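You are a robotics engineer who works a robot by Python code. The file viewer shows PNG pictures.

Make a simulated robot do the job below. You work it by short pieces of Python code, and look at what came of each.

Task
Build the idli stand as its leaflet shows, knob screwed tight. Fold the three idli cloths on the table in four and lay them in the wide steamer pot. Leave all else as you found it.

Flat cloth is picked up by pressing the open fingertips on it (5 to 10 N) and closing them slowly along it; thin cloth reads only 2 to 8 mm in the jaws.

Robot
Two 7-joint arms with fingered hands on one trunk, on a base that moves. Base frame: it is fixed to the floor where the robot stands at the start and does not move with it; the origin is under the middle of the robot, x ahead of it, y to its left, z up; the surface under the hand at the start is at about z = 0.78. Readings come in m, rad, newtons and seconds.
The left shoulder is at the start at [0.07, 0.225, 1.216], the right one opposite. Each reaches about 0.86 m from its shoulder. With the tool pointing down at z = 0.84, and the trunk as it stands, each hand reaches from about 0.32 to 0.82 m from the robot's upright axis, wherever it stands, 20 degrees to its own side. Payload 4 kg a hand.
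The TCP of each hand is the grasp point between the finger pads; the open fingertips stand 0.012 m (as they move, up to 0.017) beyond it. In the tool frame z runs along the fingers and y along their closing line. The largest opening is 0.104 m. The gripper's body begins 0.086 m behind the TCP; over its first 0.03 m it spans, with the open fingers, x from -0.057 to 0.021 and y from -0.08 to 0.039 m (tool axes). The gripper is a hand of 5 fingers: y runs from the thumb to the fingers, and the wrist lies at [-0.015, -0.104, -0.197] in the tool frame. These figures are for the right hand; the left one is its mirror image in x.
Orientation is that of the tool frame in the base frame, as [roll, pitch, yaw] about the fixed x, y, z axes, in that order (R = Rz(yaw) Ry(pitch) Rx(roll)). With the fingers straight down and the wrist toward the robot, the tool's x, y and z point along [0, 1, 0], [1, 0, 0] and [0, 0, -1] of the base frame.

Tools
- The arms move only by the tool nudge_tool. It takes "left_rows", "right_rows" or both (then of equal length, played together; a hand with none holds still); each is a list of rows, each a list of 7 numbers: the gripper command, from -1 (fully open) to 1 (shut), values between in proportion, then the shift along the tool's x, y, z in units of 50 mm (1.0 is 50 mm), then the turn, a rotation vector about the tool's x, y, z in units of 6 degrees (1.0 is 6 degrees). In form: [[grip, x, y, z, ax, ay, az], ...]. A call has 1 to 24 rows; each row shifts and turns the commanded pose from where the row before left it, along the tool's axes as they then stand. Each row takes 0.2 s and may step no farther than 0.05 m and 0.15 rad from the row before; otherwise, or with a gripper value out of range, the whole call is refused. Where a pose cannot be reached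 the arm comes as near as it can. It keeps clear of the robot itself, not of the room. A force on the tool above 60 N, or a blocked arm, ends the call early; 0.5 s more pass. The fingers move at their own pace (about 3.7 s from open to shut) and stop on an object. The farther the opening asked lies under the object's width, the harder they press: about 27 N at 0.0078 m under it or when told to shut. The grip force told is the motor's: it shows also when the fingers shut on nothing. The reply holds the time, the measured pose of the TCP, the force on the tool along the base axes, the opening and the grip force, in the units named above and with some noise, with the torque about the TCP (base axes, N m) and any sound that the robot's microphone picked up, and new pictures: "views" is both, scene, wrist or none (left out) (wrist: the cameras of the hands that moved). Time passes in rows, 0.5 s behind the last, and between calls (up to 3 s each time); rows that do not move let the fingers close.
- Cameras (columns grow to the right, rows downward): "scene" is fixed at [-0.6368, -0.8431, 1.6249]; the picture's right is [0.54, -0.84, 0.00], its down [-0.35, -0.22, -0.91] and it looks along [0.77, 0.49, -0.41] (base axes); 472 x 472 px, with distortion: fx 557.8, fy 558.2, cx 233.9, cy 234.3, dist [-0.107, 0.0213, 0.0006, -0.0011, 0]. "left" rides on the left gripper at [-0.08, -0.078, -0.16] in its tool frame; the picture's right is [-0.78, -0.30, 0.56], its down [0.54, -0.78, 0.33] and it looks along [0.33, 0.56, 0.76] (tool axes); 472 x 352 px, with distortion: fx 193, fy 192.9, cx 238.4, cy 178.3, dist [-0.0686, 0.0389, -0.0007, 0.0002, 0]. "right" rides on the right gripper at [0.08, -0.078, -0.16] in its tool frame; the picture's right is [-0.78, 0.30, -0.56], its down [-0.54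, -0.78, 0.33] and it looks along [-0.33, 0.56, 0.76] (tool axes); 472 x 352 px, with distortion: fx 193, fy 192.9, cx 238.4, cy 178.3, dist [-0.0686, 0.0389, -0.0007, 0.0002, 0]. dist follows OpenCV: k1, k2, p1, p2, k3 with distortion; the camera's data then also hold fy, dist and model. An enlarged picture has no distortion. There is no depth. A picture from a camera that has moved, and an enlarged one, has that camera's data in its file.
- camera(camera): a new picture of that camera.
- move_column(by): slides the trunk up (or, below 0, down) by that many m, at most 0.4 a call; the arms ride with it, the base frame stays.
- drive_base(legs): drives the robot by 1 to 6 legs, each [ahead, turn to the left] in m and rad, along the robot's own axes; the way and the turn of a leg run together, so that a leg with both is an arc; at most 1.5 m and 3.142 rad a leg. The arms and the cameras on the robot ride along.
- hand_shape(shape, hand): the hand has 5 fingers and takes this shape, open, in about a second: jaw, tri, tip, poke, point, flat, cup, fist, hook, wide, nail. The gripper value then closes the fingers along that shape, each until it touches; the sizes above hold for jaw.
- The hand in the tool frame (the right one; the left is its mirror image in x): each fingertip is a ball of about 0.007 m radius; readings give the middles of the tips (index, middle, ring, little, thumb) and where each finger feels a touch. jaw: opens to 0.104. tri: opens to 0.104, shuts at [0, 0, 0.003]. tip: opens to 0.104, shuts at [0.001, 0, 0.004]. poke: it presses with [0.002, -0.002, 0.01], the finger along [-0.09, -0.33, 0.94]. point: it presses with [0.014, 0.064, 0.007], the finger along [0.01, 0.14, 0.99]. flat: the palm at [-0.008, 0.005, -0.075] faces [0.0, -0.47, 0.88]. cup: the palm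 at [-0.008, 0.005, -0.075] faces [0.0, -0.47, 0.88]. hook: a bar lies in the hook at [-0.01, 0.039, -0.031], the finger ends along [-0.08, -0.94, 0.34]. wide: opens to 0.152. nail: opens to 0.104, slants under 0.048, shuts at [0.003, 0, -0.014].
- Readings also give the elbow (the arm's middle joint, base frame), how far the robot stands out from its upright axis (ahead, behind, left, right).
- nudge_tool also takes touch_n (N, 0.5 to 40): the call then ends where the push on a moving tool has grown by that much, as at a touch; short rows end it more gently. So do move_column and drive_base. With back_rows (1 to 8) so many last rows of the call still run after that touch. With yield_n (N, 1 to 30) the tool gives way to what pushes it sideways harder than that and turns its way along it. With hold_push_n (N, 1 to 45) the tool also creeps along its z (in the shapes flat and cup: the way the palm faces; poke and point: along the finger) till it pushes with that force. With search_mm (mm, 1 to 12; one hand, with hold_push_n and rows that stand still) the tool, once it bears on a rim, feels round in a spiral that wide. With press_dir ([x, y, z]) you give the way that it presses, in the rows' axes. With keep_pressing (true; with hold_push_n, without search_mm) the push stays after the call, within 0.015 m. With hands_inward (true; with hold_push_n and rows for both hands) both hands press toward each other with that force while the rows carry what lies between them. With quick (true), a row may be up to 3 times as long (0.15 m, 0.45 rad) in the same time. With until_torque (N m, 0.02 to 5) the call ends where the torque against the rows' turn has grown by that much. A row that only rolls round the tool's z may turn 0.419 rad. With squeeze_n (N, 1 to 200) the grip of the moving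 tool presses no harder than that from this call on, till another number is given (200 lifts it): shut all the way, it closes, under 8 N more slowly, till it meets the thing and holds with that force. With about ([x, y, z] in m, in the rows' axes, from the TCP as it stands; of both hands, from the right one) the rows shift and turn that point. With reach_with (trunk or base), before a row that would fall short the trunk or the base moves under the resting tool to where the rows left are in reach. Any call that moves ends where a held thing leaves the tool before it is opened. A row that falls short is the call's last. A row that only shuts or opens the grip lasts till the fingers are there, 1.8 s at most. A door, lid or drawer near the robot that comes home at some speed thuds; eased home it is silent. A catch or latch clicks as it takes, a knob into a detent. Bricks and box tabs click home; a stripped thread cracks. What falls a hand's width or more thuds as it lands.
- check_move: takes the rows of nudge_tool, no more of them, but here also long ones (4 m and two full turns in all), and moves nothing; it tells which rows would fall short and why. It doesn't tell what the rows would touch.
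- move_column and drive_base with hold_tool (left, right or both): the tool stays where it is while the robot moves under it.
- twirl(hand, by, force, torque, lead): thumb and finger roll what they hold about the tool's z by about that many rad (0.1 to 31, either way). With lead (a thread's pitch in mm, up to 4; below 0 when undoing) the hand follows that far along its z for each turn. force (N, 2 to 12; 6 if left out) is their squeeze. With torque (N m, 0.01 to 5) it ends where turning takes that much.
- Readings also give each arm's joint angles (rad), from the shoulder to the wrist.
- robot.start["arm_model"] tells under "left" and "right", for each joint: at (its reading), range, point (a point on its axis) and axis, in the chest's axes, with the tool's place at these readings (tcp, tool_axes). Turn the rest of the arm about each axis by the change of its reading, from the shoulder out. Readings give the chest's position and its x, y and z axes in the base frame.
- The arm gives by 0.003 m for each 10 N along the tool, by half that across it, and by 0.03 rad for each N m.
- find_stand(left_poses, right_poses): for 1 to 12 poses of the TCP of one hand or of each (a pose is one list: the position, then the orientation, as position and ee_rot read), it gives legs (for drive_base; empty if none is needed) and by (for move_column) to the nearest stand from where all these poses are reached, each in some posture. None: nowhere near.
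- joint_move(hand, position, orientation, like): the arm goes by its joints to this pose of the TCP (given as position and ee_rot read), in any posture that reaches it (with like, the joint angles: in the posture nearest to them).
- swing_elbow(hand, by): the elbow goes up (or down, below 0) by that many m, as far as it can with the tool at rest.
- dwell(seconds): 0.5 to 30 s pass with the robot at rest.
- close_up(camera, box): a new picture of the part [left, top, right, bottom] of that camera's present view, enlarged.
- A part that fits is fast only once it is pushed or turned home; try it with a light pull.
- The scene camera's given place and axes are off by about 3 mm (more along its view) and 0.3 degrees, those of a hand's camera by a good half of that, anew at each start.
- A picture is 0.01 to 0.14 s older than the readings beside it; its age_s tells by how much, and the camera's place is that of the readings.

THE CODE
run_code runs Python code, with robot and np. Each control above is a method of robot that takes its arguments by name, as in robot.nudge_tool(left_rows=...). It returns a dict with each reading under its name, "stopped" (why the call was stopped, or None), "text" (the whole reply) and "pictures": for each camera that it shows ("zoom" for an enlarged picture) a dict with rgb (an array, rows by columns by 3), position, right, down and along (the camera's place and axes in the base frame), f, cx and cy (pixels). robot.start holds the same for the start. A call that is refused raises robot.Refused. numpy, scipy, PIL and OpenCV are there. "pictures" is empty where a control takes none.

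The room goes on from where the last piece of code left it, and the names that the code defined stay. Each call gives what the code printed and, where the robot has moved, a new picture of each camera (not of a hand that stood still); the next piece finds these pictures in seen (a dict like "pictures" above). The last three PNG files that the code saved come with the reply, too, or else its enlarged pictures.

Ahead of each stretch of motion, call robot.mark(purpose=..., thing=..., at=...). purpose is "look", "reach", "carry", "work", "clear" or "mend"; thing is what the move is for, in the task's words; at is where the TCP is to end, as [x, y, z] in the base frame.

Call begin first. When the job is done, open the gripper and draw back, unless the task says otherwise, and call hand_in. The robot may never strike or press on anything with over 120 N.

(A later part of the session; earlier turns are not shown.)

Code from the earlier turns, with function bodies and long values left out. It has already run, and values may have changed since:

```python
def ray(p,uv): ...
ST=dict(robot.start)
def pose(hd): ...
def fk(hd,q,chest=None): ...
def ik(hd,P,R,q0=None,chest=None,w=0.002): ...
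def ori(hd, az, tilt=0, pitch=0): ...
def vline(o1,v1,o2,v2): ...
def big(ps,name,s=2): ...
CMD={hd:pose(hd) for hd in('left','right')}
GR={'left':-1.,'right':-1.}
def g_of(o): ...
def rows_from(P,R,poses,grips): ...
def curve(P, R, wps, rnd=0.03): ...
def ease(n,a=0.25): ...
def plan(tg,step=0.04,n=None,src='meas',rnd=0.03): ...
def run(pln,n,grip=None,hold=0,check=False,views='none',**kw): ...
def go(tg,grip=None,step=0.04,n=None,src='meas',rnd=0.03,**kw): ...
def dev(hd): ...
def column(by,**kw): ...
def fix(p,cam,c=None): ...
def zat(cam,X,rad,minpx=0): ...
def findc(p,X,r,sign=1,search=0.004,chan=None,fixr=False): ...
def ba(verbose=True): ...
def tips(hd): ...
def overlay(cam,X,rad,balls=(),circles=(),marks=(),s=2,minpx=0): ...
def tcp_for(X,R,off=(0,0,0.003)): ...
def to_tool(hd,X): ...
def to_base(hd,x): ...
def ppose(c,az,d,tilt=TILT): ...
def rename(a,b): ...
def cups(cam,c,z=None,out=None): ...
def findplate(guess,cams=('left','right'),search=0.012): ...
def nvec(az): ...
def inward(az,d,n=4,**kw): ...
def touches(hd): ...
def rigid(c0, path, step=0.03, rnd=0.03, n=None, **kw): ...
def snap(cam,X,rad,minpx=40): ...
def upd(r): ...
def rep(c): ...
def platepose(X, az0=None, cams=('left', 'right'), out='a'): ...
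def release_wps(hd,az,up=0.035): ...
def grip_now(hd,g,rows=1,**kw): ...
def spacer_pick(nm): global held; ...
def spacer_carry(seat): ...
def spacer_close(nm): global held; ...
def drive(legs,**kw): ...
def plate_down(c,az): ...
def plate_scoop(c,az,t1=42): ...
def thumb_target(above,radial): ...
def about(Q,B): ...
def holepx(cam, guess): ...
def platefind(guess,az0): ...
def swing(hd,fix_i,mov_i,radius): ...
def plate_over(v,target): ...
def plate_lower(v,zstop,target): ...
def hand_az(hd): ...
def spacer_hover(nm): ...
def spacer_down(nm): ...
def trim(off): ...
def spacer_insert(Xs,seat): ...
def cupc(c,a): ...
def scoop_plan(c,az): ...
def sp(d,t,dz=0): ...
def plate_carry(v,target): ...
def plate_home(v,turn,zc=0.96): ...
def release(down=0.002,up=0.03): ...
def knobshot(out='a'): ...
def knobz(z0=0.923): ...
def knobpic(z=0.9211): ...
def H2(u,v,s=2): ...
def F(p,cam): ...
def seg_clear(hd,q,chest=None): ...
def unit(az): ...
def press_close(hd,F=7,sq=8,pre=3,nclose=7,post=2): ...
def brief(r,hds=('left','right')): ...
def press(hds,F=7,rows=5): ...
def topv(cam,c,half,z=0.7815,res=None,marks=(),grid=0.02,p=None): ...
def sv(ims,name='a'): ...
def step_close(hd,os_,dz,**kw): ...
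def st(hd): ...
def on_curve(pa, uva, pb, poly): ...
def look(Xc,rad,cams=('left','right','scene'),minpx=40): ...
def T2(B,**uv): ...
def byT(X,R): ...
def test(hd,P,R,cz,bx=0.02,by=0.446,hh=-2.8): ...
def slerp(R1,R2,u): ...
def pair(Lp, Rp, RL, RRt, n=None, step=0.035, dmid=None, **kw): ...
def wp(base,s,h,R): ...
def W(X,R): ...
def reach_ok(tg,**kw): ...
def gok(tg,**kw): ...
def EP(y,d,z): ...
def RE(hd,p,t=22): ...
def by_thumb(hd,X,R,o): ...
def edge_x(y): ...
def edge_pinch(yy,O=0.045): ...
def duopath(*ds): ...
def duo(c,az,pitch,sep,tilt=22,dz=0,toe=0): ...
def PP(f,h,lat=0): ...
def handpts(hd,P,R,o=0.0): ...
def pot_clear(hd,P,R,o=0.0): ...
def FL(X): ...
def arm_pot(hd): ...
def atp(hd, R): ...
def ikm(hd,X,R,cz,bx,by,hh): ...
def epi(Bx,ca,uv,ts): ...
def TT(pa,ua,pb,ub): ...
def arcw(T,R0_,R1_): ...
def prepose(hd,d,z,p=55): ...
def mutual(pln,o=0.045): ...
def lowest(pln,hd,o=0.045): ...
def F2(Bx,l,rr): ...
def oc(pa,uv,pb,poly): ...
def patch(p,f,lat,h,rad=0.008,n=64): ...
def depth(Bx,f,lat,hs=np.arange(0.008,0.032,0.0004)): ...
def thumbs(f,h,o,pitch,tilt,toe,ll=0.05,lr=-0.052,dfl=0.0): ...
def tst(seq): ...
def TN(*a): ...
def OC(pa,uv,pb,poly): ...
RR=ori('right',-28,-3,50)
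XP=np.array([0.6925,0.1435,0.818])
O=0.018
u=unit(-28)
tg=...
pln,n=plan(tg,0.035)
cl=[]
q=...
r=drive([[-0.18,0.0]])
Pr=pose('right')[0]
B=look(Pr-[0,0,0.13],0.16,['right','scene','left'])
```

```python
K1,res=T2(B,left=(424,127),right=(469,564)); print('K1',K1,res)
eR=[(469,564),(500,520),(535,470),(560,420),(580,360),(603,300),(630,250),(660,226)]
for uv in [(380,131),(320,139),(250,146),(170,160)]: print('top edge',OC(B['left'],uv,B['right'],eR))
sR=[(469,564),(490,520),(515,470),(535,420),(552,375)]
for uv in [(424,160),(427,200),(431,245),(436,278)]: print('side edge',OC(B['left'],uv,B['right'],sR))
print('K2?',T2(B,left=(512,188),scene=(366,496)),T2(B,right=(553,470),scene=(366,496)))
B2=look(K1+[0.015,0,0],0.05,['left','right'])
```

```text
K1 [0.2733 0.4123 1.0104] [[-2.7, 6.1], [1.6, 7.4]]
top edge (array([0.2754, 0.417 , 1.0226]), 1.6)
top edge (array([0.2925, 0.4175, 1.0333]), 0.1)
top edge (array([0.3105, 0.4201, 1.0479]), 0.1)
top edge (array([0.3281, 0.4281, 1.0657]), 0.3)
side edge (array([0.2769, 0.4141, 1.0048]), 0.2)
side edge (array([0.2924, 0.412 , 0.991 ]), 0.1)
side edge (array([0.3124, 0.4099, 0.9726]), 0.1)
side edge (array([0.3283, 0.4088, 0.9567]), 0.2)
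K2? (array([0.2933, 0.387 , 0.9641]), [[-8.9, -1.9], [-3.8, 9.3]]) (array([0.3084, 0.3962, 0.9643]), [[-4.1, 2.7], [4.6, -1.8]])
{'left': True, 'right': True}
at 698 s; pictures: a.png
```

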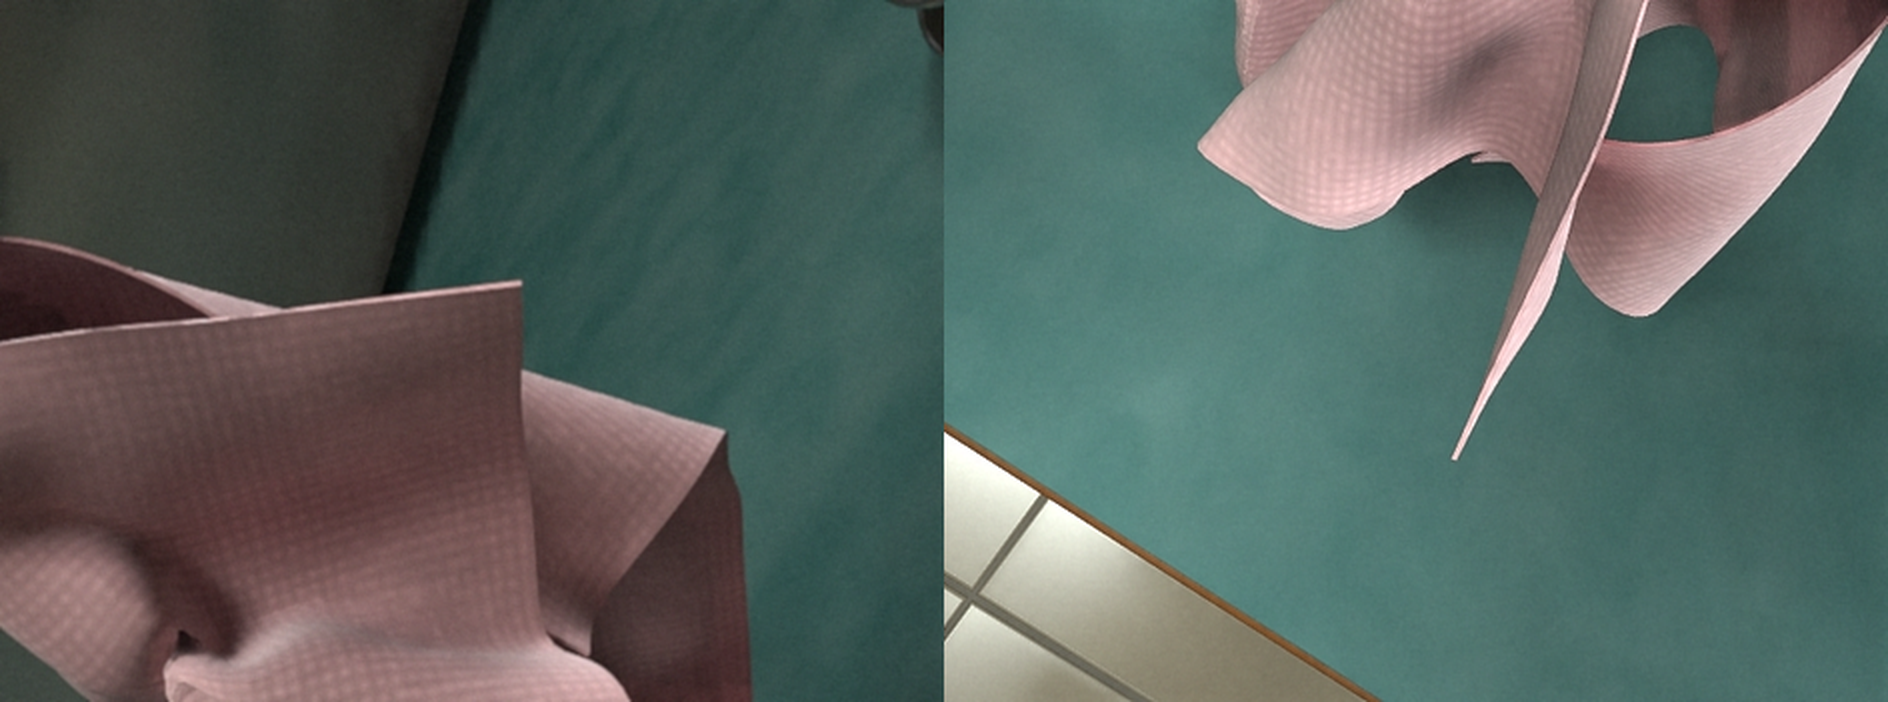

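```python
K1,res=T2(B2,left=(521,281),right=(510,460)); print('K1',K1,res)
RL=ori('left',-88,-50,0); O=0.024
XP=K1+np.array([0.022,0.002,0.0])
pre=XP-0.035*RL[:,2]-np.array([0.012,0,0])
tg={'left':[W([0.235,0.48,1.02],ori('left',-75,-38,5)),W(pre,RL)]}
pln,n=plan(tg,0.035); pln['right']=(0,0,[pose('right')]*n); print(mutual(pln,O), mutual({'left':(0,0,[W(XP,RL)]),'right':(0,0,[pose('right')])},O))
robot.mark(purpose='reach',thing='pink idli cloth (first corner)',at=[float(v) for v in XP])
r=gok(tg,grip={'left':g_of(O)},step=0.035); brief(r)
B=look(K1+[0.0,0,0.005],0.05,['left','right','scene'])
```

```text
K1 [0.2769 0.4037 1.0079] [[-0.2, 0.4], [0.1, 0.4]]
[0.128 0.119 0.104 0.093 0.088 0.083 0.07  0.059 0.056 0.056] [0.039]
left [0.2549 0.4036 1.0333] F [-0.9, -1.2, -3.3] open 0.0238 ff 0.0 el [0.199, 0.799, 1.163] None
right [0.3698 0.4192 1.0731] F [-0.3, -2.0, -1.1] open 0.0 ff 10.3 el [0.065, 0.186, 1.097] None
t 700.2 stop None clear 0.233 {}
{'left': True, 'right': True, 'scene': True}
at 700 s; pictures: scene, left, a.png, b.png
```

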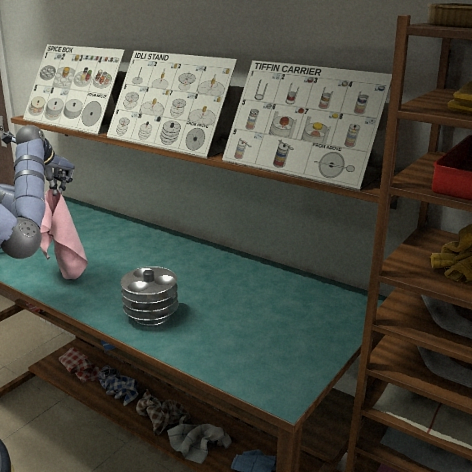

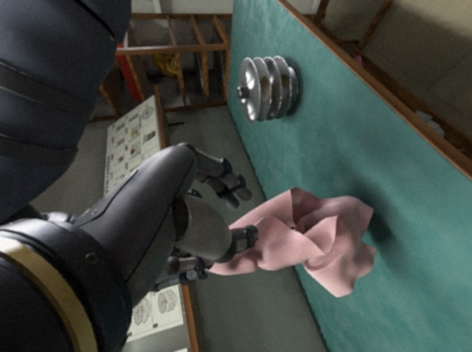

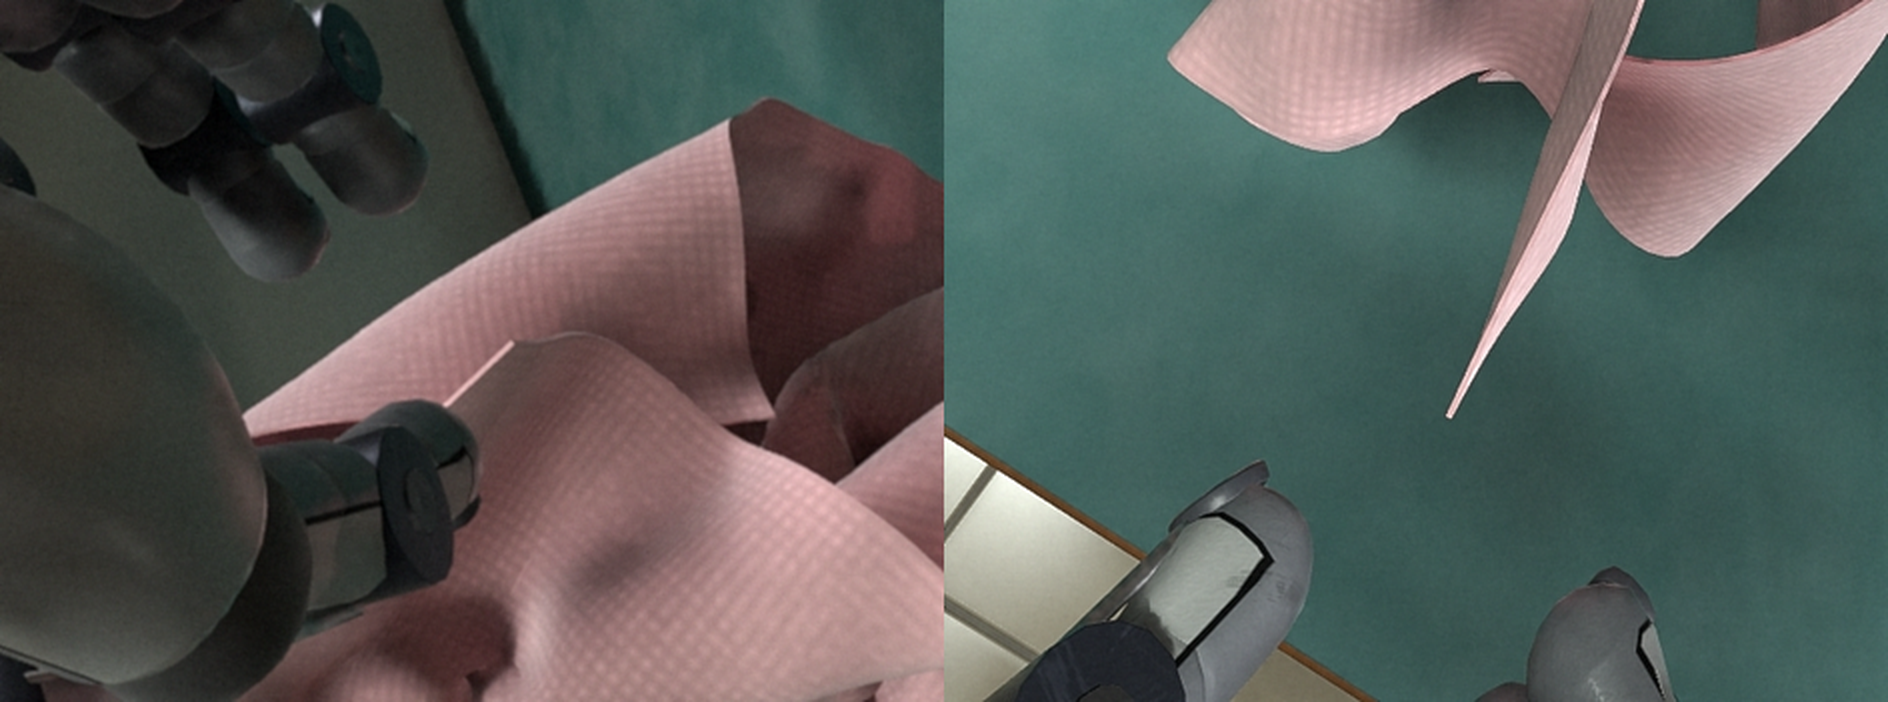

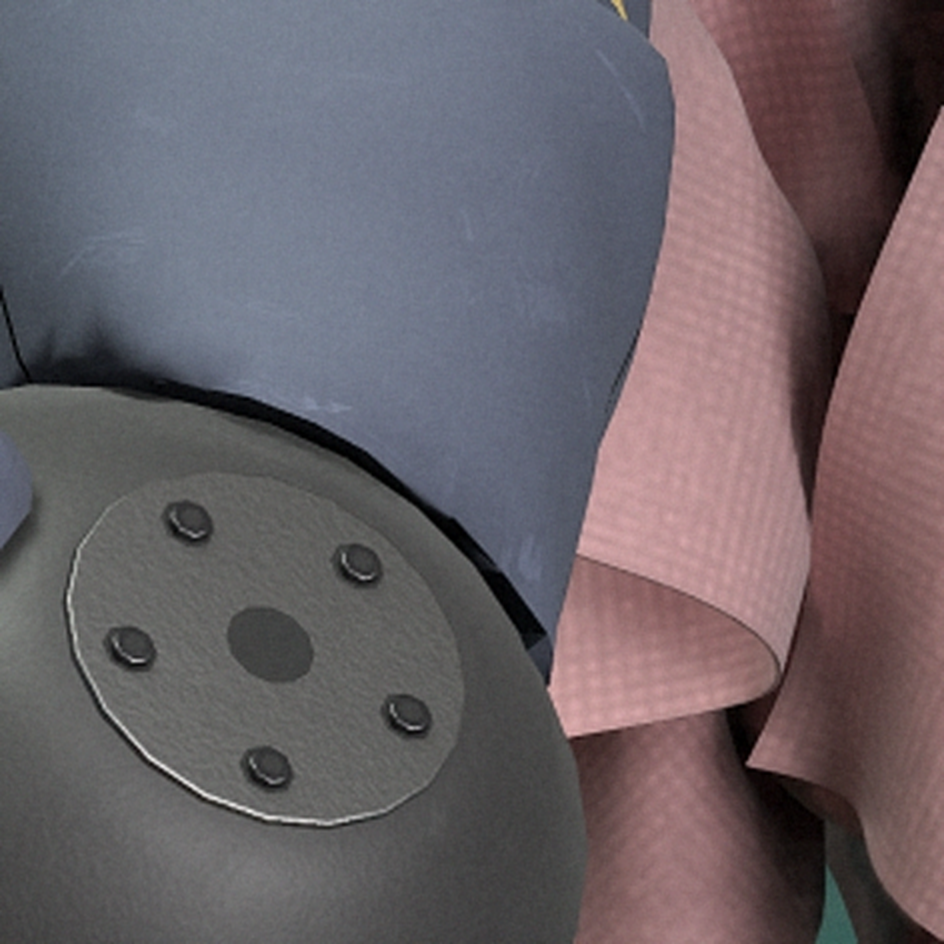

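```python
K1,res=T2(B,left=(514,342),right=(505,418)); print('K1',K1,res)
print(OC(B['left'],(450,404),B['right'],[(505,418),(540,350),(580,280),(620,210),(650,130),(680,50)]),OC(B['left'],(600,337),B['right'],[(505,418),(545,350),(590,290),(625,230),(645,170)]))
XP=K1+np.array([0.0225,0.003,0.0])
r=gok({'left':[W(XP,RL)]},step=0.015); brief(r,('left',))
B=look(XP,0.045,['left','right'])
```

```text
K1 [0.2772 0.4054 1.0071] [[-0.5, -0.8], [-0.7, -0.7]]
(array([0.2936, 0.4066, 1.0146]), 0.1) (array([0.3123, 0.3966, 0.9806]), 0.1)
left [0.2976 0.4096 1.009 ] F [-0.8, -0.3, -4.5] open 0.0238 ff 0.0 el [0.201, 0.817, 1.164] None
t 701.8 stop None clear 0.233 {}
{'left': True, 'right': True}
at 702 s; pictures: scene, left, a.png
```

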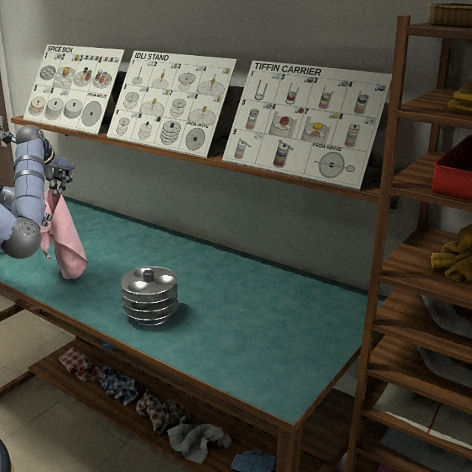

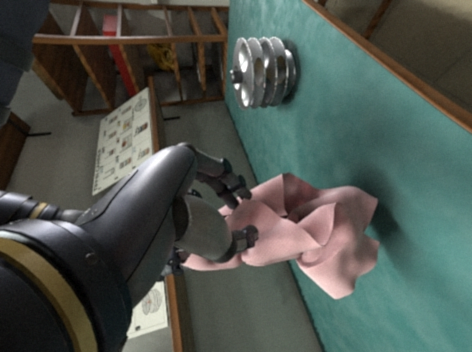

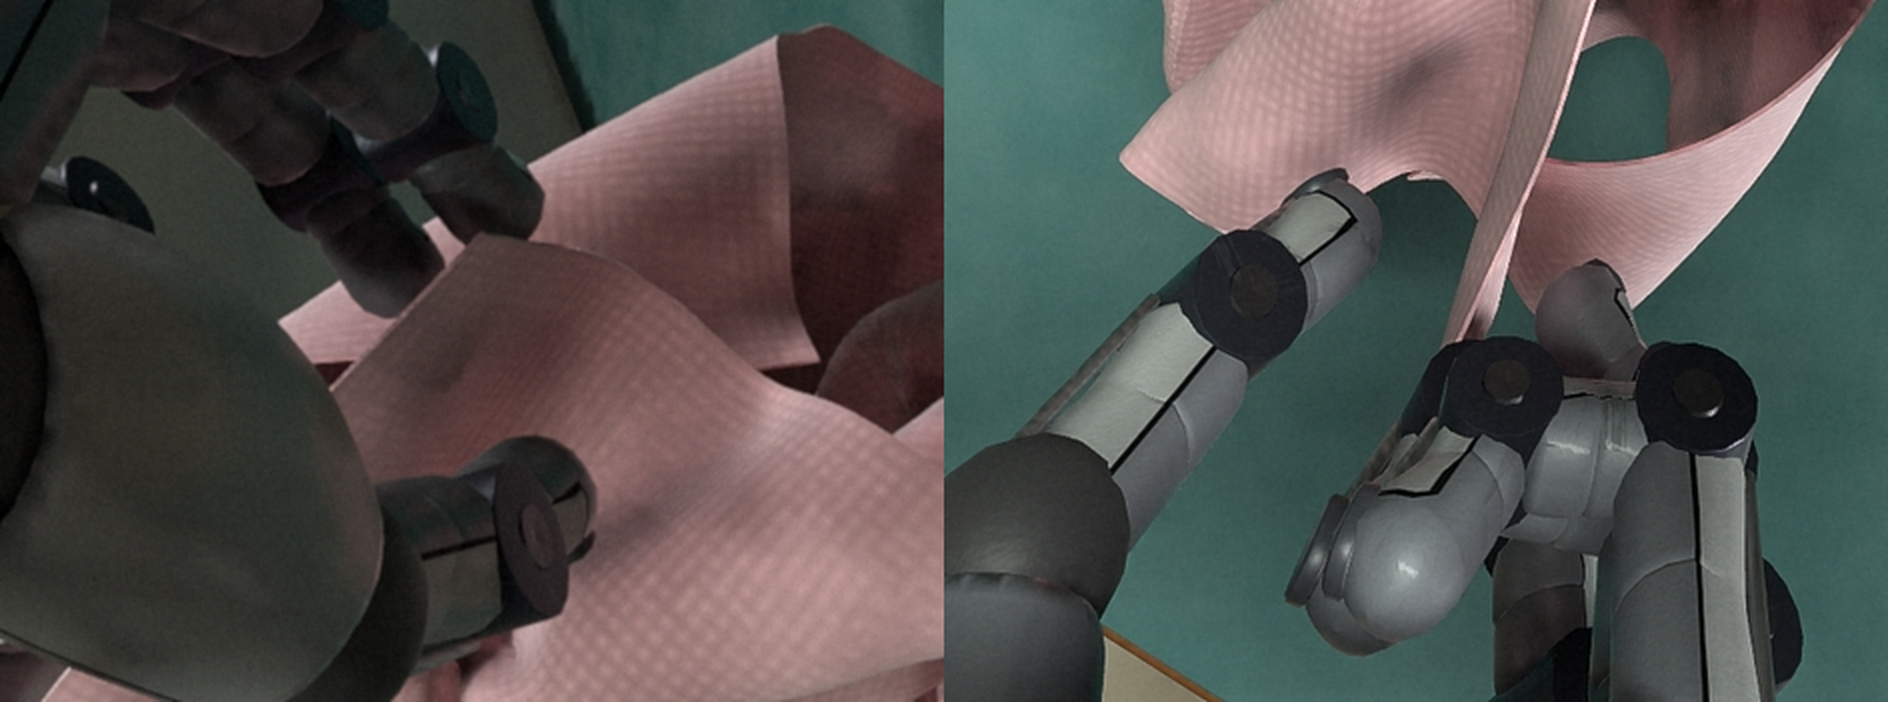

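```python
def ony(p,uv,y):
    o,d=ray(p,H2(*uv)); d=d[0]; return o+d*(y-o[1])/d[1]
te=[ony(B2['left'],uv,y) for uv,y in [((521,281),0.4045),((400,293),0.406),((280,308),0.408),((150,325),0.411)]]
se=[ony(B2['left'],uv,y) for uv,y in [((522,370),0.404),((527,480),0.403),((535,590),0.402)]]
print(np.round(te,4),np.round(se,4))
P,R=pose('left'); X=P+0.003*R[:,2]
def dist2(a,b,X):
    a,b,X=a[[0,2]],b[[0,2]],X[[0,2]]; d=(b-a)/np.linalg.norm(b-a); return abs(d[0]*(X-a)[1]-d[1]*(X-a)[0])
d1,d2=dist2(te[0],te[2],X),dist2(te[0],se[1],X); print(d1,d2)
dz=float(np.clip((0.016-d1)/0.05,0,0.15))
robot.mark(purpose='work',thing='pink idli cloth (pinch the first corner)',at=[float(v) for v in P])
r=upd(robot.nudge_tool(left_rows=[[1,0,0.04,dz,0,0,0]]+[[1,0,0,0,0,0,0]]*5,views='none',squeeze_n=10)); GR['left']=1.0; CMD['left']=pose('left'); brief(r)
B=look(XP,0.05,['left','right'])
```

```text
[[0.276  0.4045 1.0084]
 [0.2893 0.406  1.0187]
 [0.303  0.408  1.0292]
 [0.3177 0.411  1.0413]] [[0.2889 0.404  0.9975]
 [0.3075 0.403  0.9811]
 [0.3292 0.402  0.9612]]
0.015640791966813034 0.014644697278370327
left [0.298  0.4071 1.0088] F [-0.3, -0.3, -4.4] open 0.0 ff 10.1 el [0.201, 0.815, 1.164] None
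right [0.3698 0.4193 1.0731] F [-0.2, -1.9, -1.2] open 0.0 ff 10.2 el [0.065, 0.186, 1.097] None
t 703.5 stop None clear 0.233 {'left_mean force': [-0.28, -0.26, -4.39], 'right_mean force': [-0.34, -1.81, -1.17]}
{'left': True, 'right': True}
at 705 s; pictures: scene, left, a.png
```

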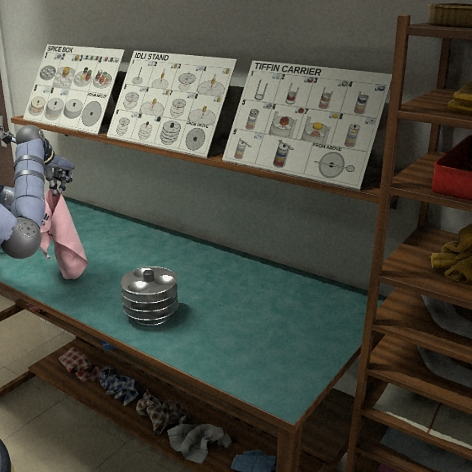

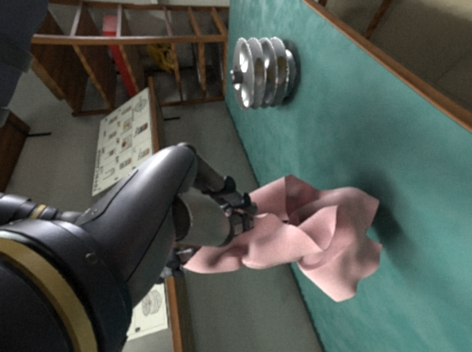

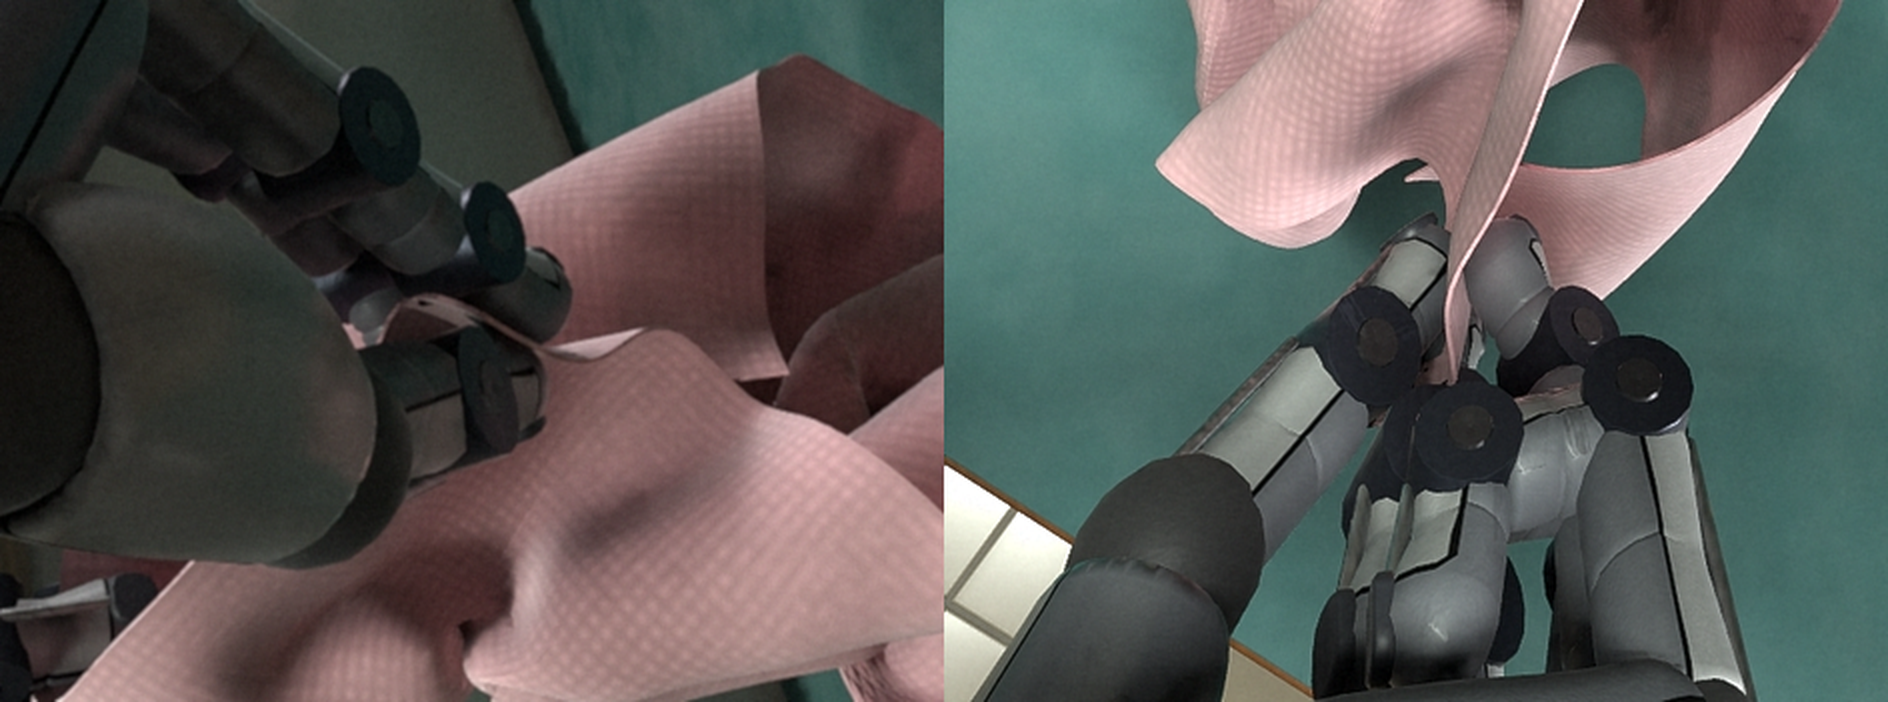

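```python
tg={'left':[W([0.315,0.475,1.065],ori('left',-85,-35,10)),W([0.345,0.485,1.115],ori('left',-85,-15,10)),W([0.362,0.482,1.15],ori('left',-85,5,5))],
    'right':[W([0.375,0.42,1.065],ori('right',15,35,0)),W([0.378,0.445,1.055],ori('right',22,55,0)),W([0.375,0.468,1.06],ori('right',25,65,0))]}
pln,n=plan(tg,0.02); print(n,mutual(pln,0.0)); print(np.round([np.linalg.norm(a[0]-b[0]) for a,b in zip(pln['left'][2],pln['right'][2])],3))
def armdist(ql,qr):
    pl,pr=fk('left',ql)[2],fk('right',qr)[2]; Pl,Rl,_=fk('left',ql); Pr,Rr,_=fk('right',qr)
    def sp(p,hd,P,R):
        t=np.linspace(0,1,10)[:,None]; A,ra=handpts(hd,P,R,0)
        return np.r_[p[3]+(p[5]-p[3])*t,A],np.r_[np.full(10,0.055),ra]
    A,ra=sp(pl,'left',Pl,Rl); Bq,rb=sp(pr,'right',Pr,Rr)
    return (np.linalg.norm(A[:,None]-Bq[None],axis=2)-ra[:,None]-rb[None]).min()
def sim(pln):
    ql,qr=np.array(ST['left_joint angles']),np.array(ST['right_joint angles']); out=[]
    for a,b in zip(pln['left'][2],pln['right'][2]):
        ql=ik('left',*a,ql)[0]; qr=ik('right',*b,qr)[0]; out.append((armdist(ql,qr),seg_clear('right',qr)))
    print('arms',np.round(out,3)[:,0]); print('stand',np.round(out,3)[:,1]); print(ql.round(2),qr.round(2)); return ql,qr
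ql,qr=sim(pln); print(reach_ok(tg,step=0.02))
q,e1,e2=ik('right',*W([0.38,0.46,0.89],ori('right',25,58,0)),qr); print(q.round(2),e1,seg_clear('right',q))
```

```text
22 [0.035 0.03  0.024 0.02  0.023 0.031 0.037 0.042 0.045 0.046 0.046 0.047 0.049 0.052 0.054 0.055 0.056 0.056 0.056 0.057 0.057 0.058]
[0.094 0.09  0.085 0.08  0.077 0.076 0.078 0.08  0.081 0.08  0.081 0.081 0.083 0.085 0.087 0.09  0.091 0.092 0.092 0.093 0.094 0.094]
arms [0.035 0.03  0.024 0.02  0.023 0.031 0.037 0.042 0.045 0.046 0.046 0.047 0.049 0.052 0.054 0.055 0.056 0.056 0.056 0.057 0.057 0.058]
stand [0.233 0.234 0.235 0.236 0.237 0.238 0.238 0.236 0.233 0.229 0.224 0.219 0.213 0.206 0.2   0.193 0.187 0.182 0.179 0.177 0.175 0.174]
[ 1.42  0.19 -1.26  1.34  1.7  -1.15 -0.38] [ 0.48  0.42 -0.13  1.45  1.6  -1.39  0.13]
True
[ 0.44  0.34 -0.19  1.03  1.54 -1.28 -0.36] 1.958907687518724e-05 0.08083756669297756
at 705 s; pictures: scene
```

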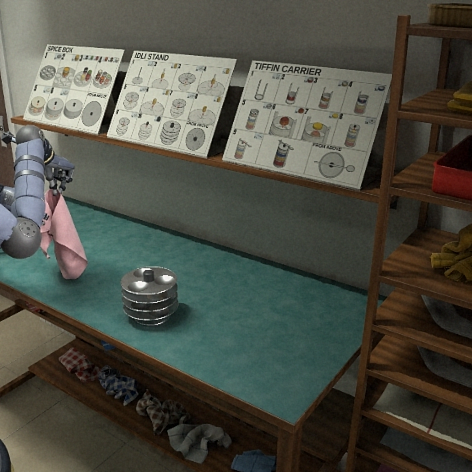

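```python
robot.mark(purpose='work',thing='pink idli cloth (hang it from the corner)',at=[0.362,0.482,1.15])
r=go(tg,step=0.022); brief(r)
B=look(np.array([0.37,0.47,1.0]),0.17,['left','right','scene'])
```

```text
left [0.3617 0.482  1.153 ] F [-0.9, -1.0, -3.0] open 0.0 ff 9.5 el [0.232, 0.87, 1.279] None
right [0.3766 0.4655 1.061 ] F [-1.2, 0.8, -0.5] open 0.0 ff 10.4 el [0.058, 0.238, 1.056] None
t 709.3 stop None clear 0.174 {}
{'left': True, 'right': True, 'scene': True}
at 712 s; pictures: scene, right, left, a.png, b.png
```

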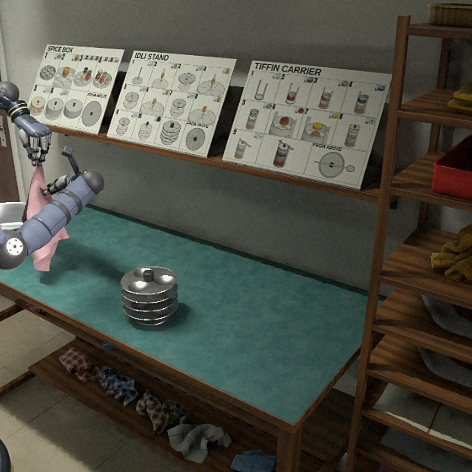

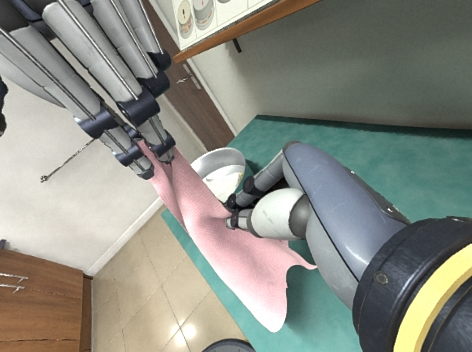

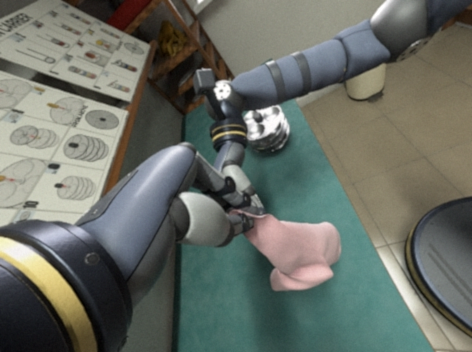

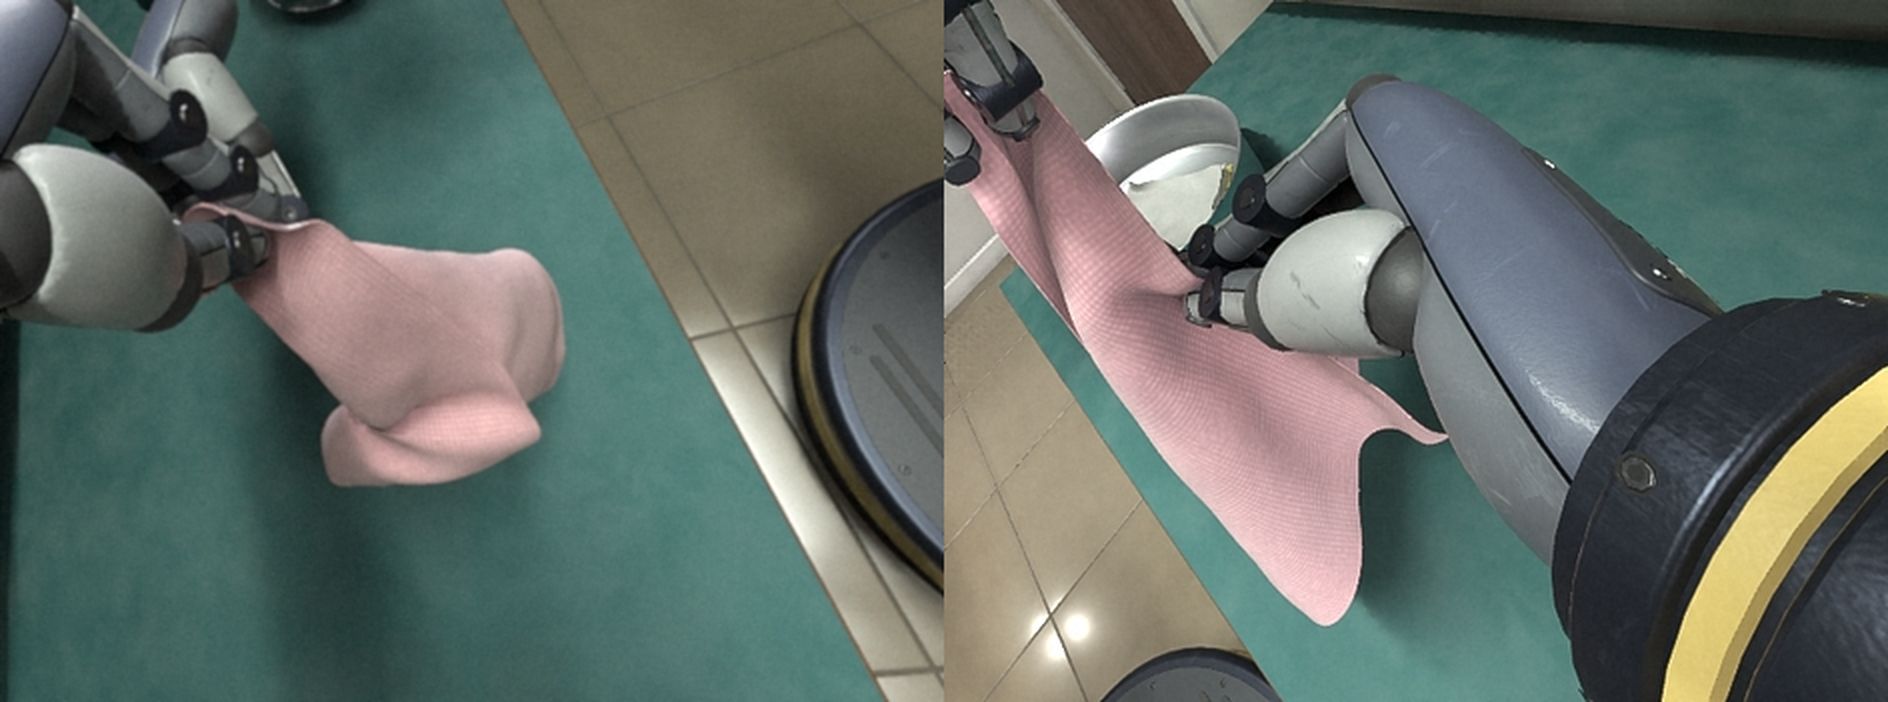

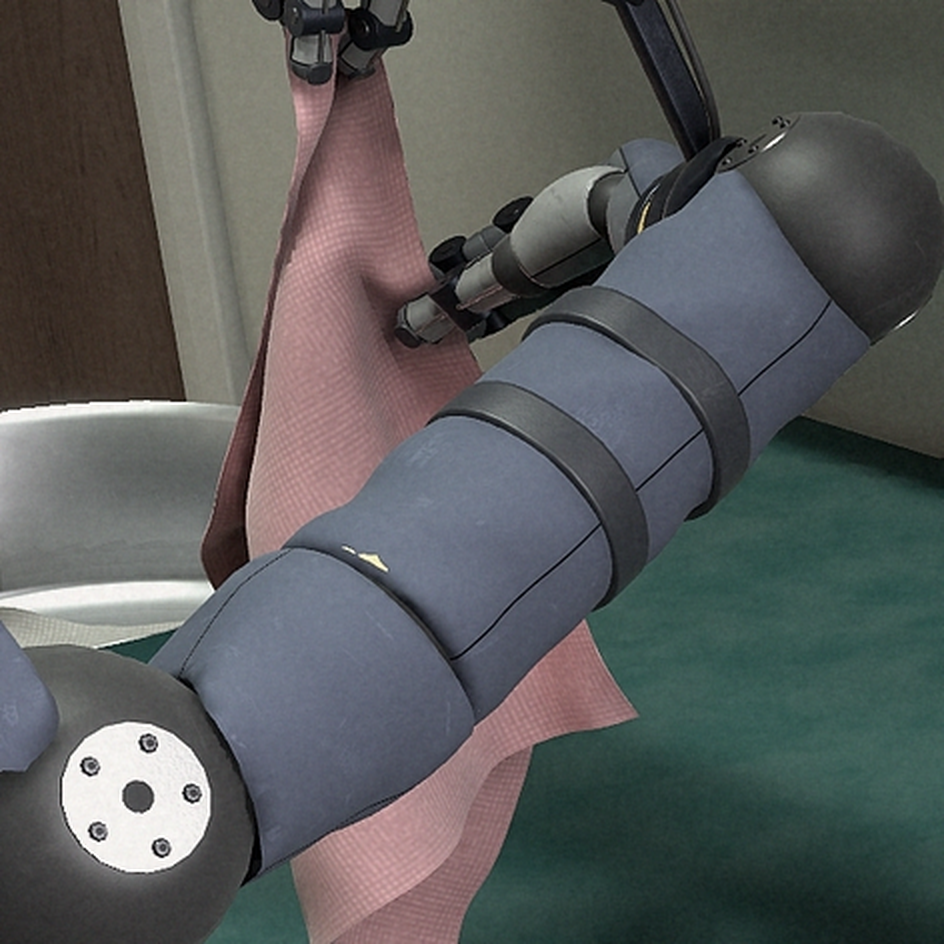

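```python
print(T2(B,right=(504,438),scene=(638,716)))
robot.mark(purpose='reach',thing='pink idli cloth (second corner, along its edge)',at=[0.40,0.42,0.90])
r=grip_now('right',g_of(0.026),4); brief(r)
B=look(np.array([0.38,0.45,0.96]),0.13,['right','scene','left'])
```

```text
(array([0.4008, 0.4229, 0.909 ]), [[1.7, -0.4], [-2.4, 0.1]])
left [0.3619 0.4822 1.1532] F [-0.7, -0.9, -2.2] open 0.0 ff 10.1 el [0.232, 0.87, 1.279] None
right [0.3765 0.4655 1.0607] F [-1.3, 0.8, -1.4] open 0.0257 ff 0.1 el [0.058, 0.238, 1.056] None
t 713.2 stop None clear 0.174 {'left_mean force': [-0.76, -0.92, -2.38], 'right_mean force': [-1.33, 0.73, -1.2]}
{'right': True, 'scene': True, 'left': True}
at 715 s; pictures: scene, right, a.png, b.png
```

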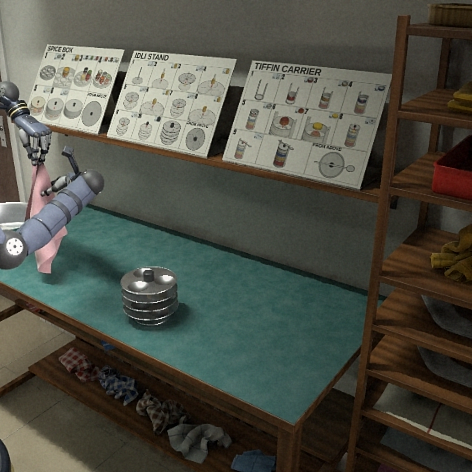

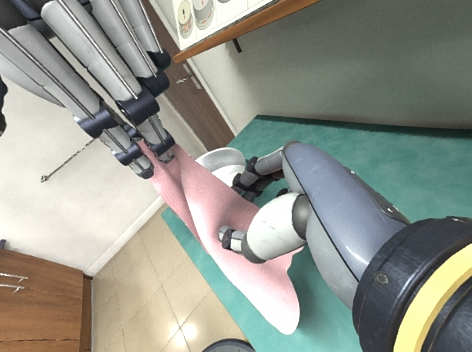

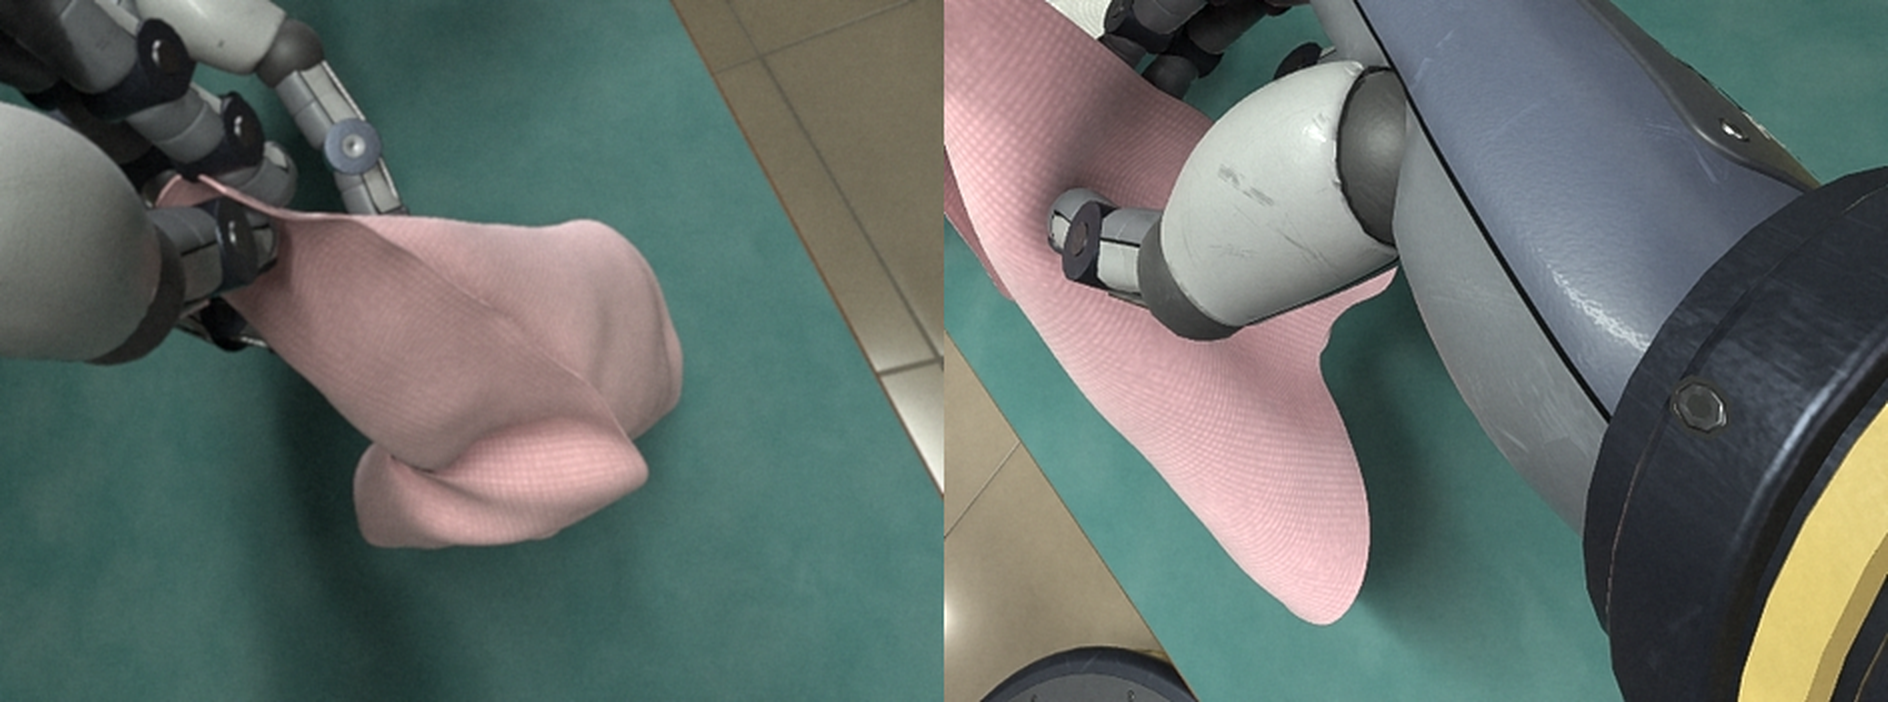

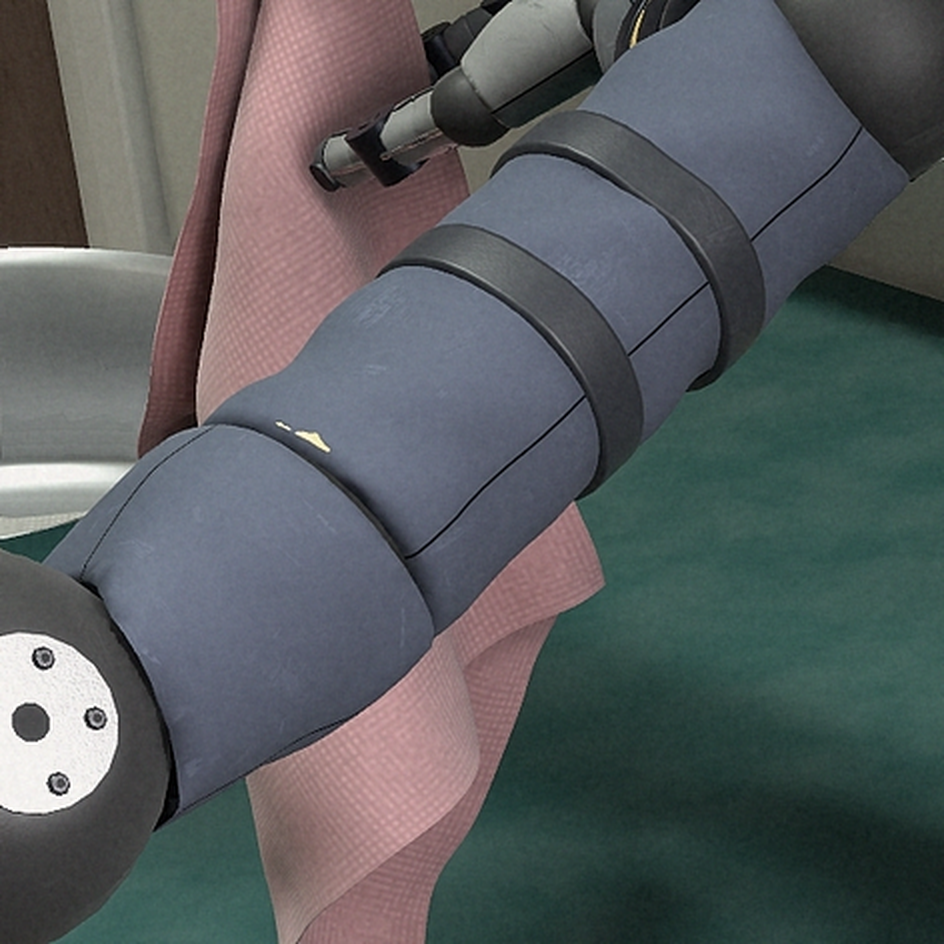

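```python
print(T2(B,right=(455,272),scene=(605,586)))
RR=ori('right',28,60,0)
r=gok({'right':[W([0.39,0.448,1.0],ori('right',27,63,0)),W([0.397,0.437,0.945],RR)]},grip={'right':g_of(0.03)},step=0.02); brief(r,('right',))
B=look(np.array([0.40,0.435,0.92]),0.07,['right','scene','left'])
```

```text
(array([0.4189, 0.4516, 0.9078]), [[0.0, -0.0], [-0.0, 0.0]])
right [0.3981 0.4351 0.9468] F [-0.2, 0.6, -2.2] open 0.0287 ff 0.0 el [0.082, 0.255, 1.063] None
t 716.9 stop None clear 0.093 {}
{'right': True, 'scene': True, 'left': True}
at 718 s; pictures: scene, right, a.png, b.png
```

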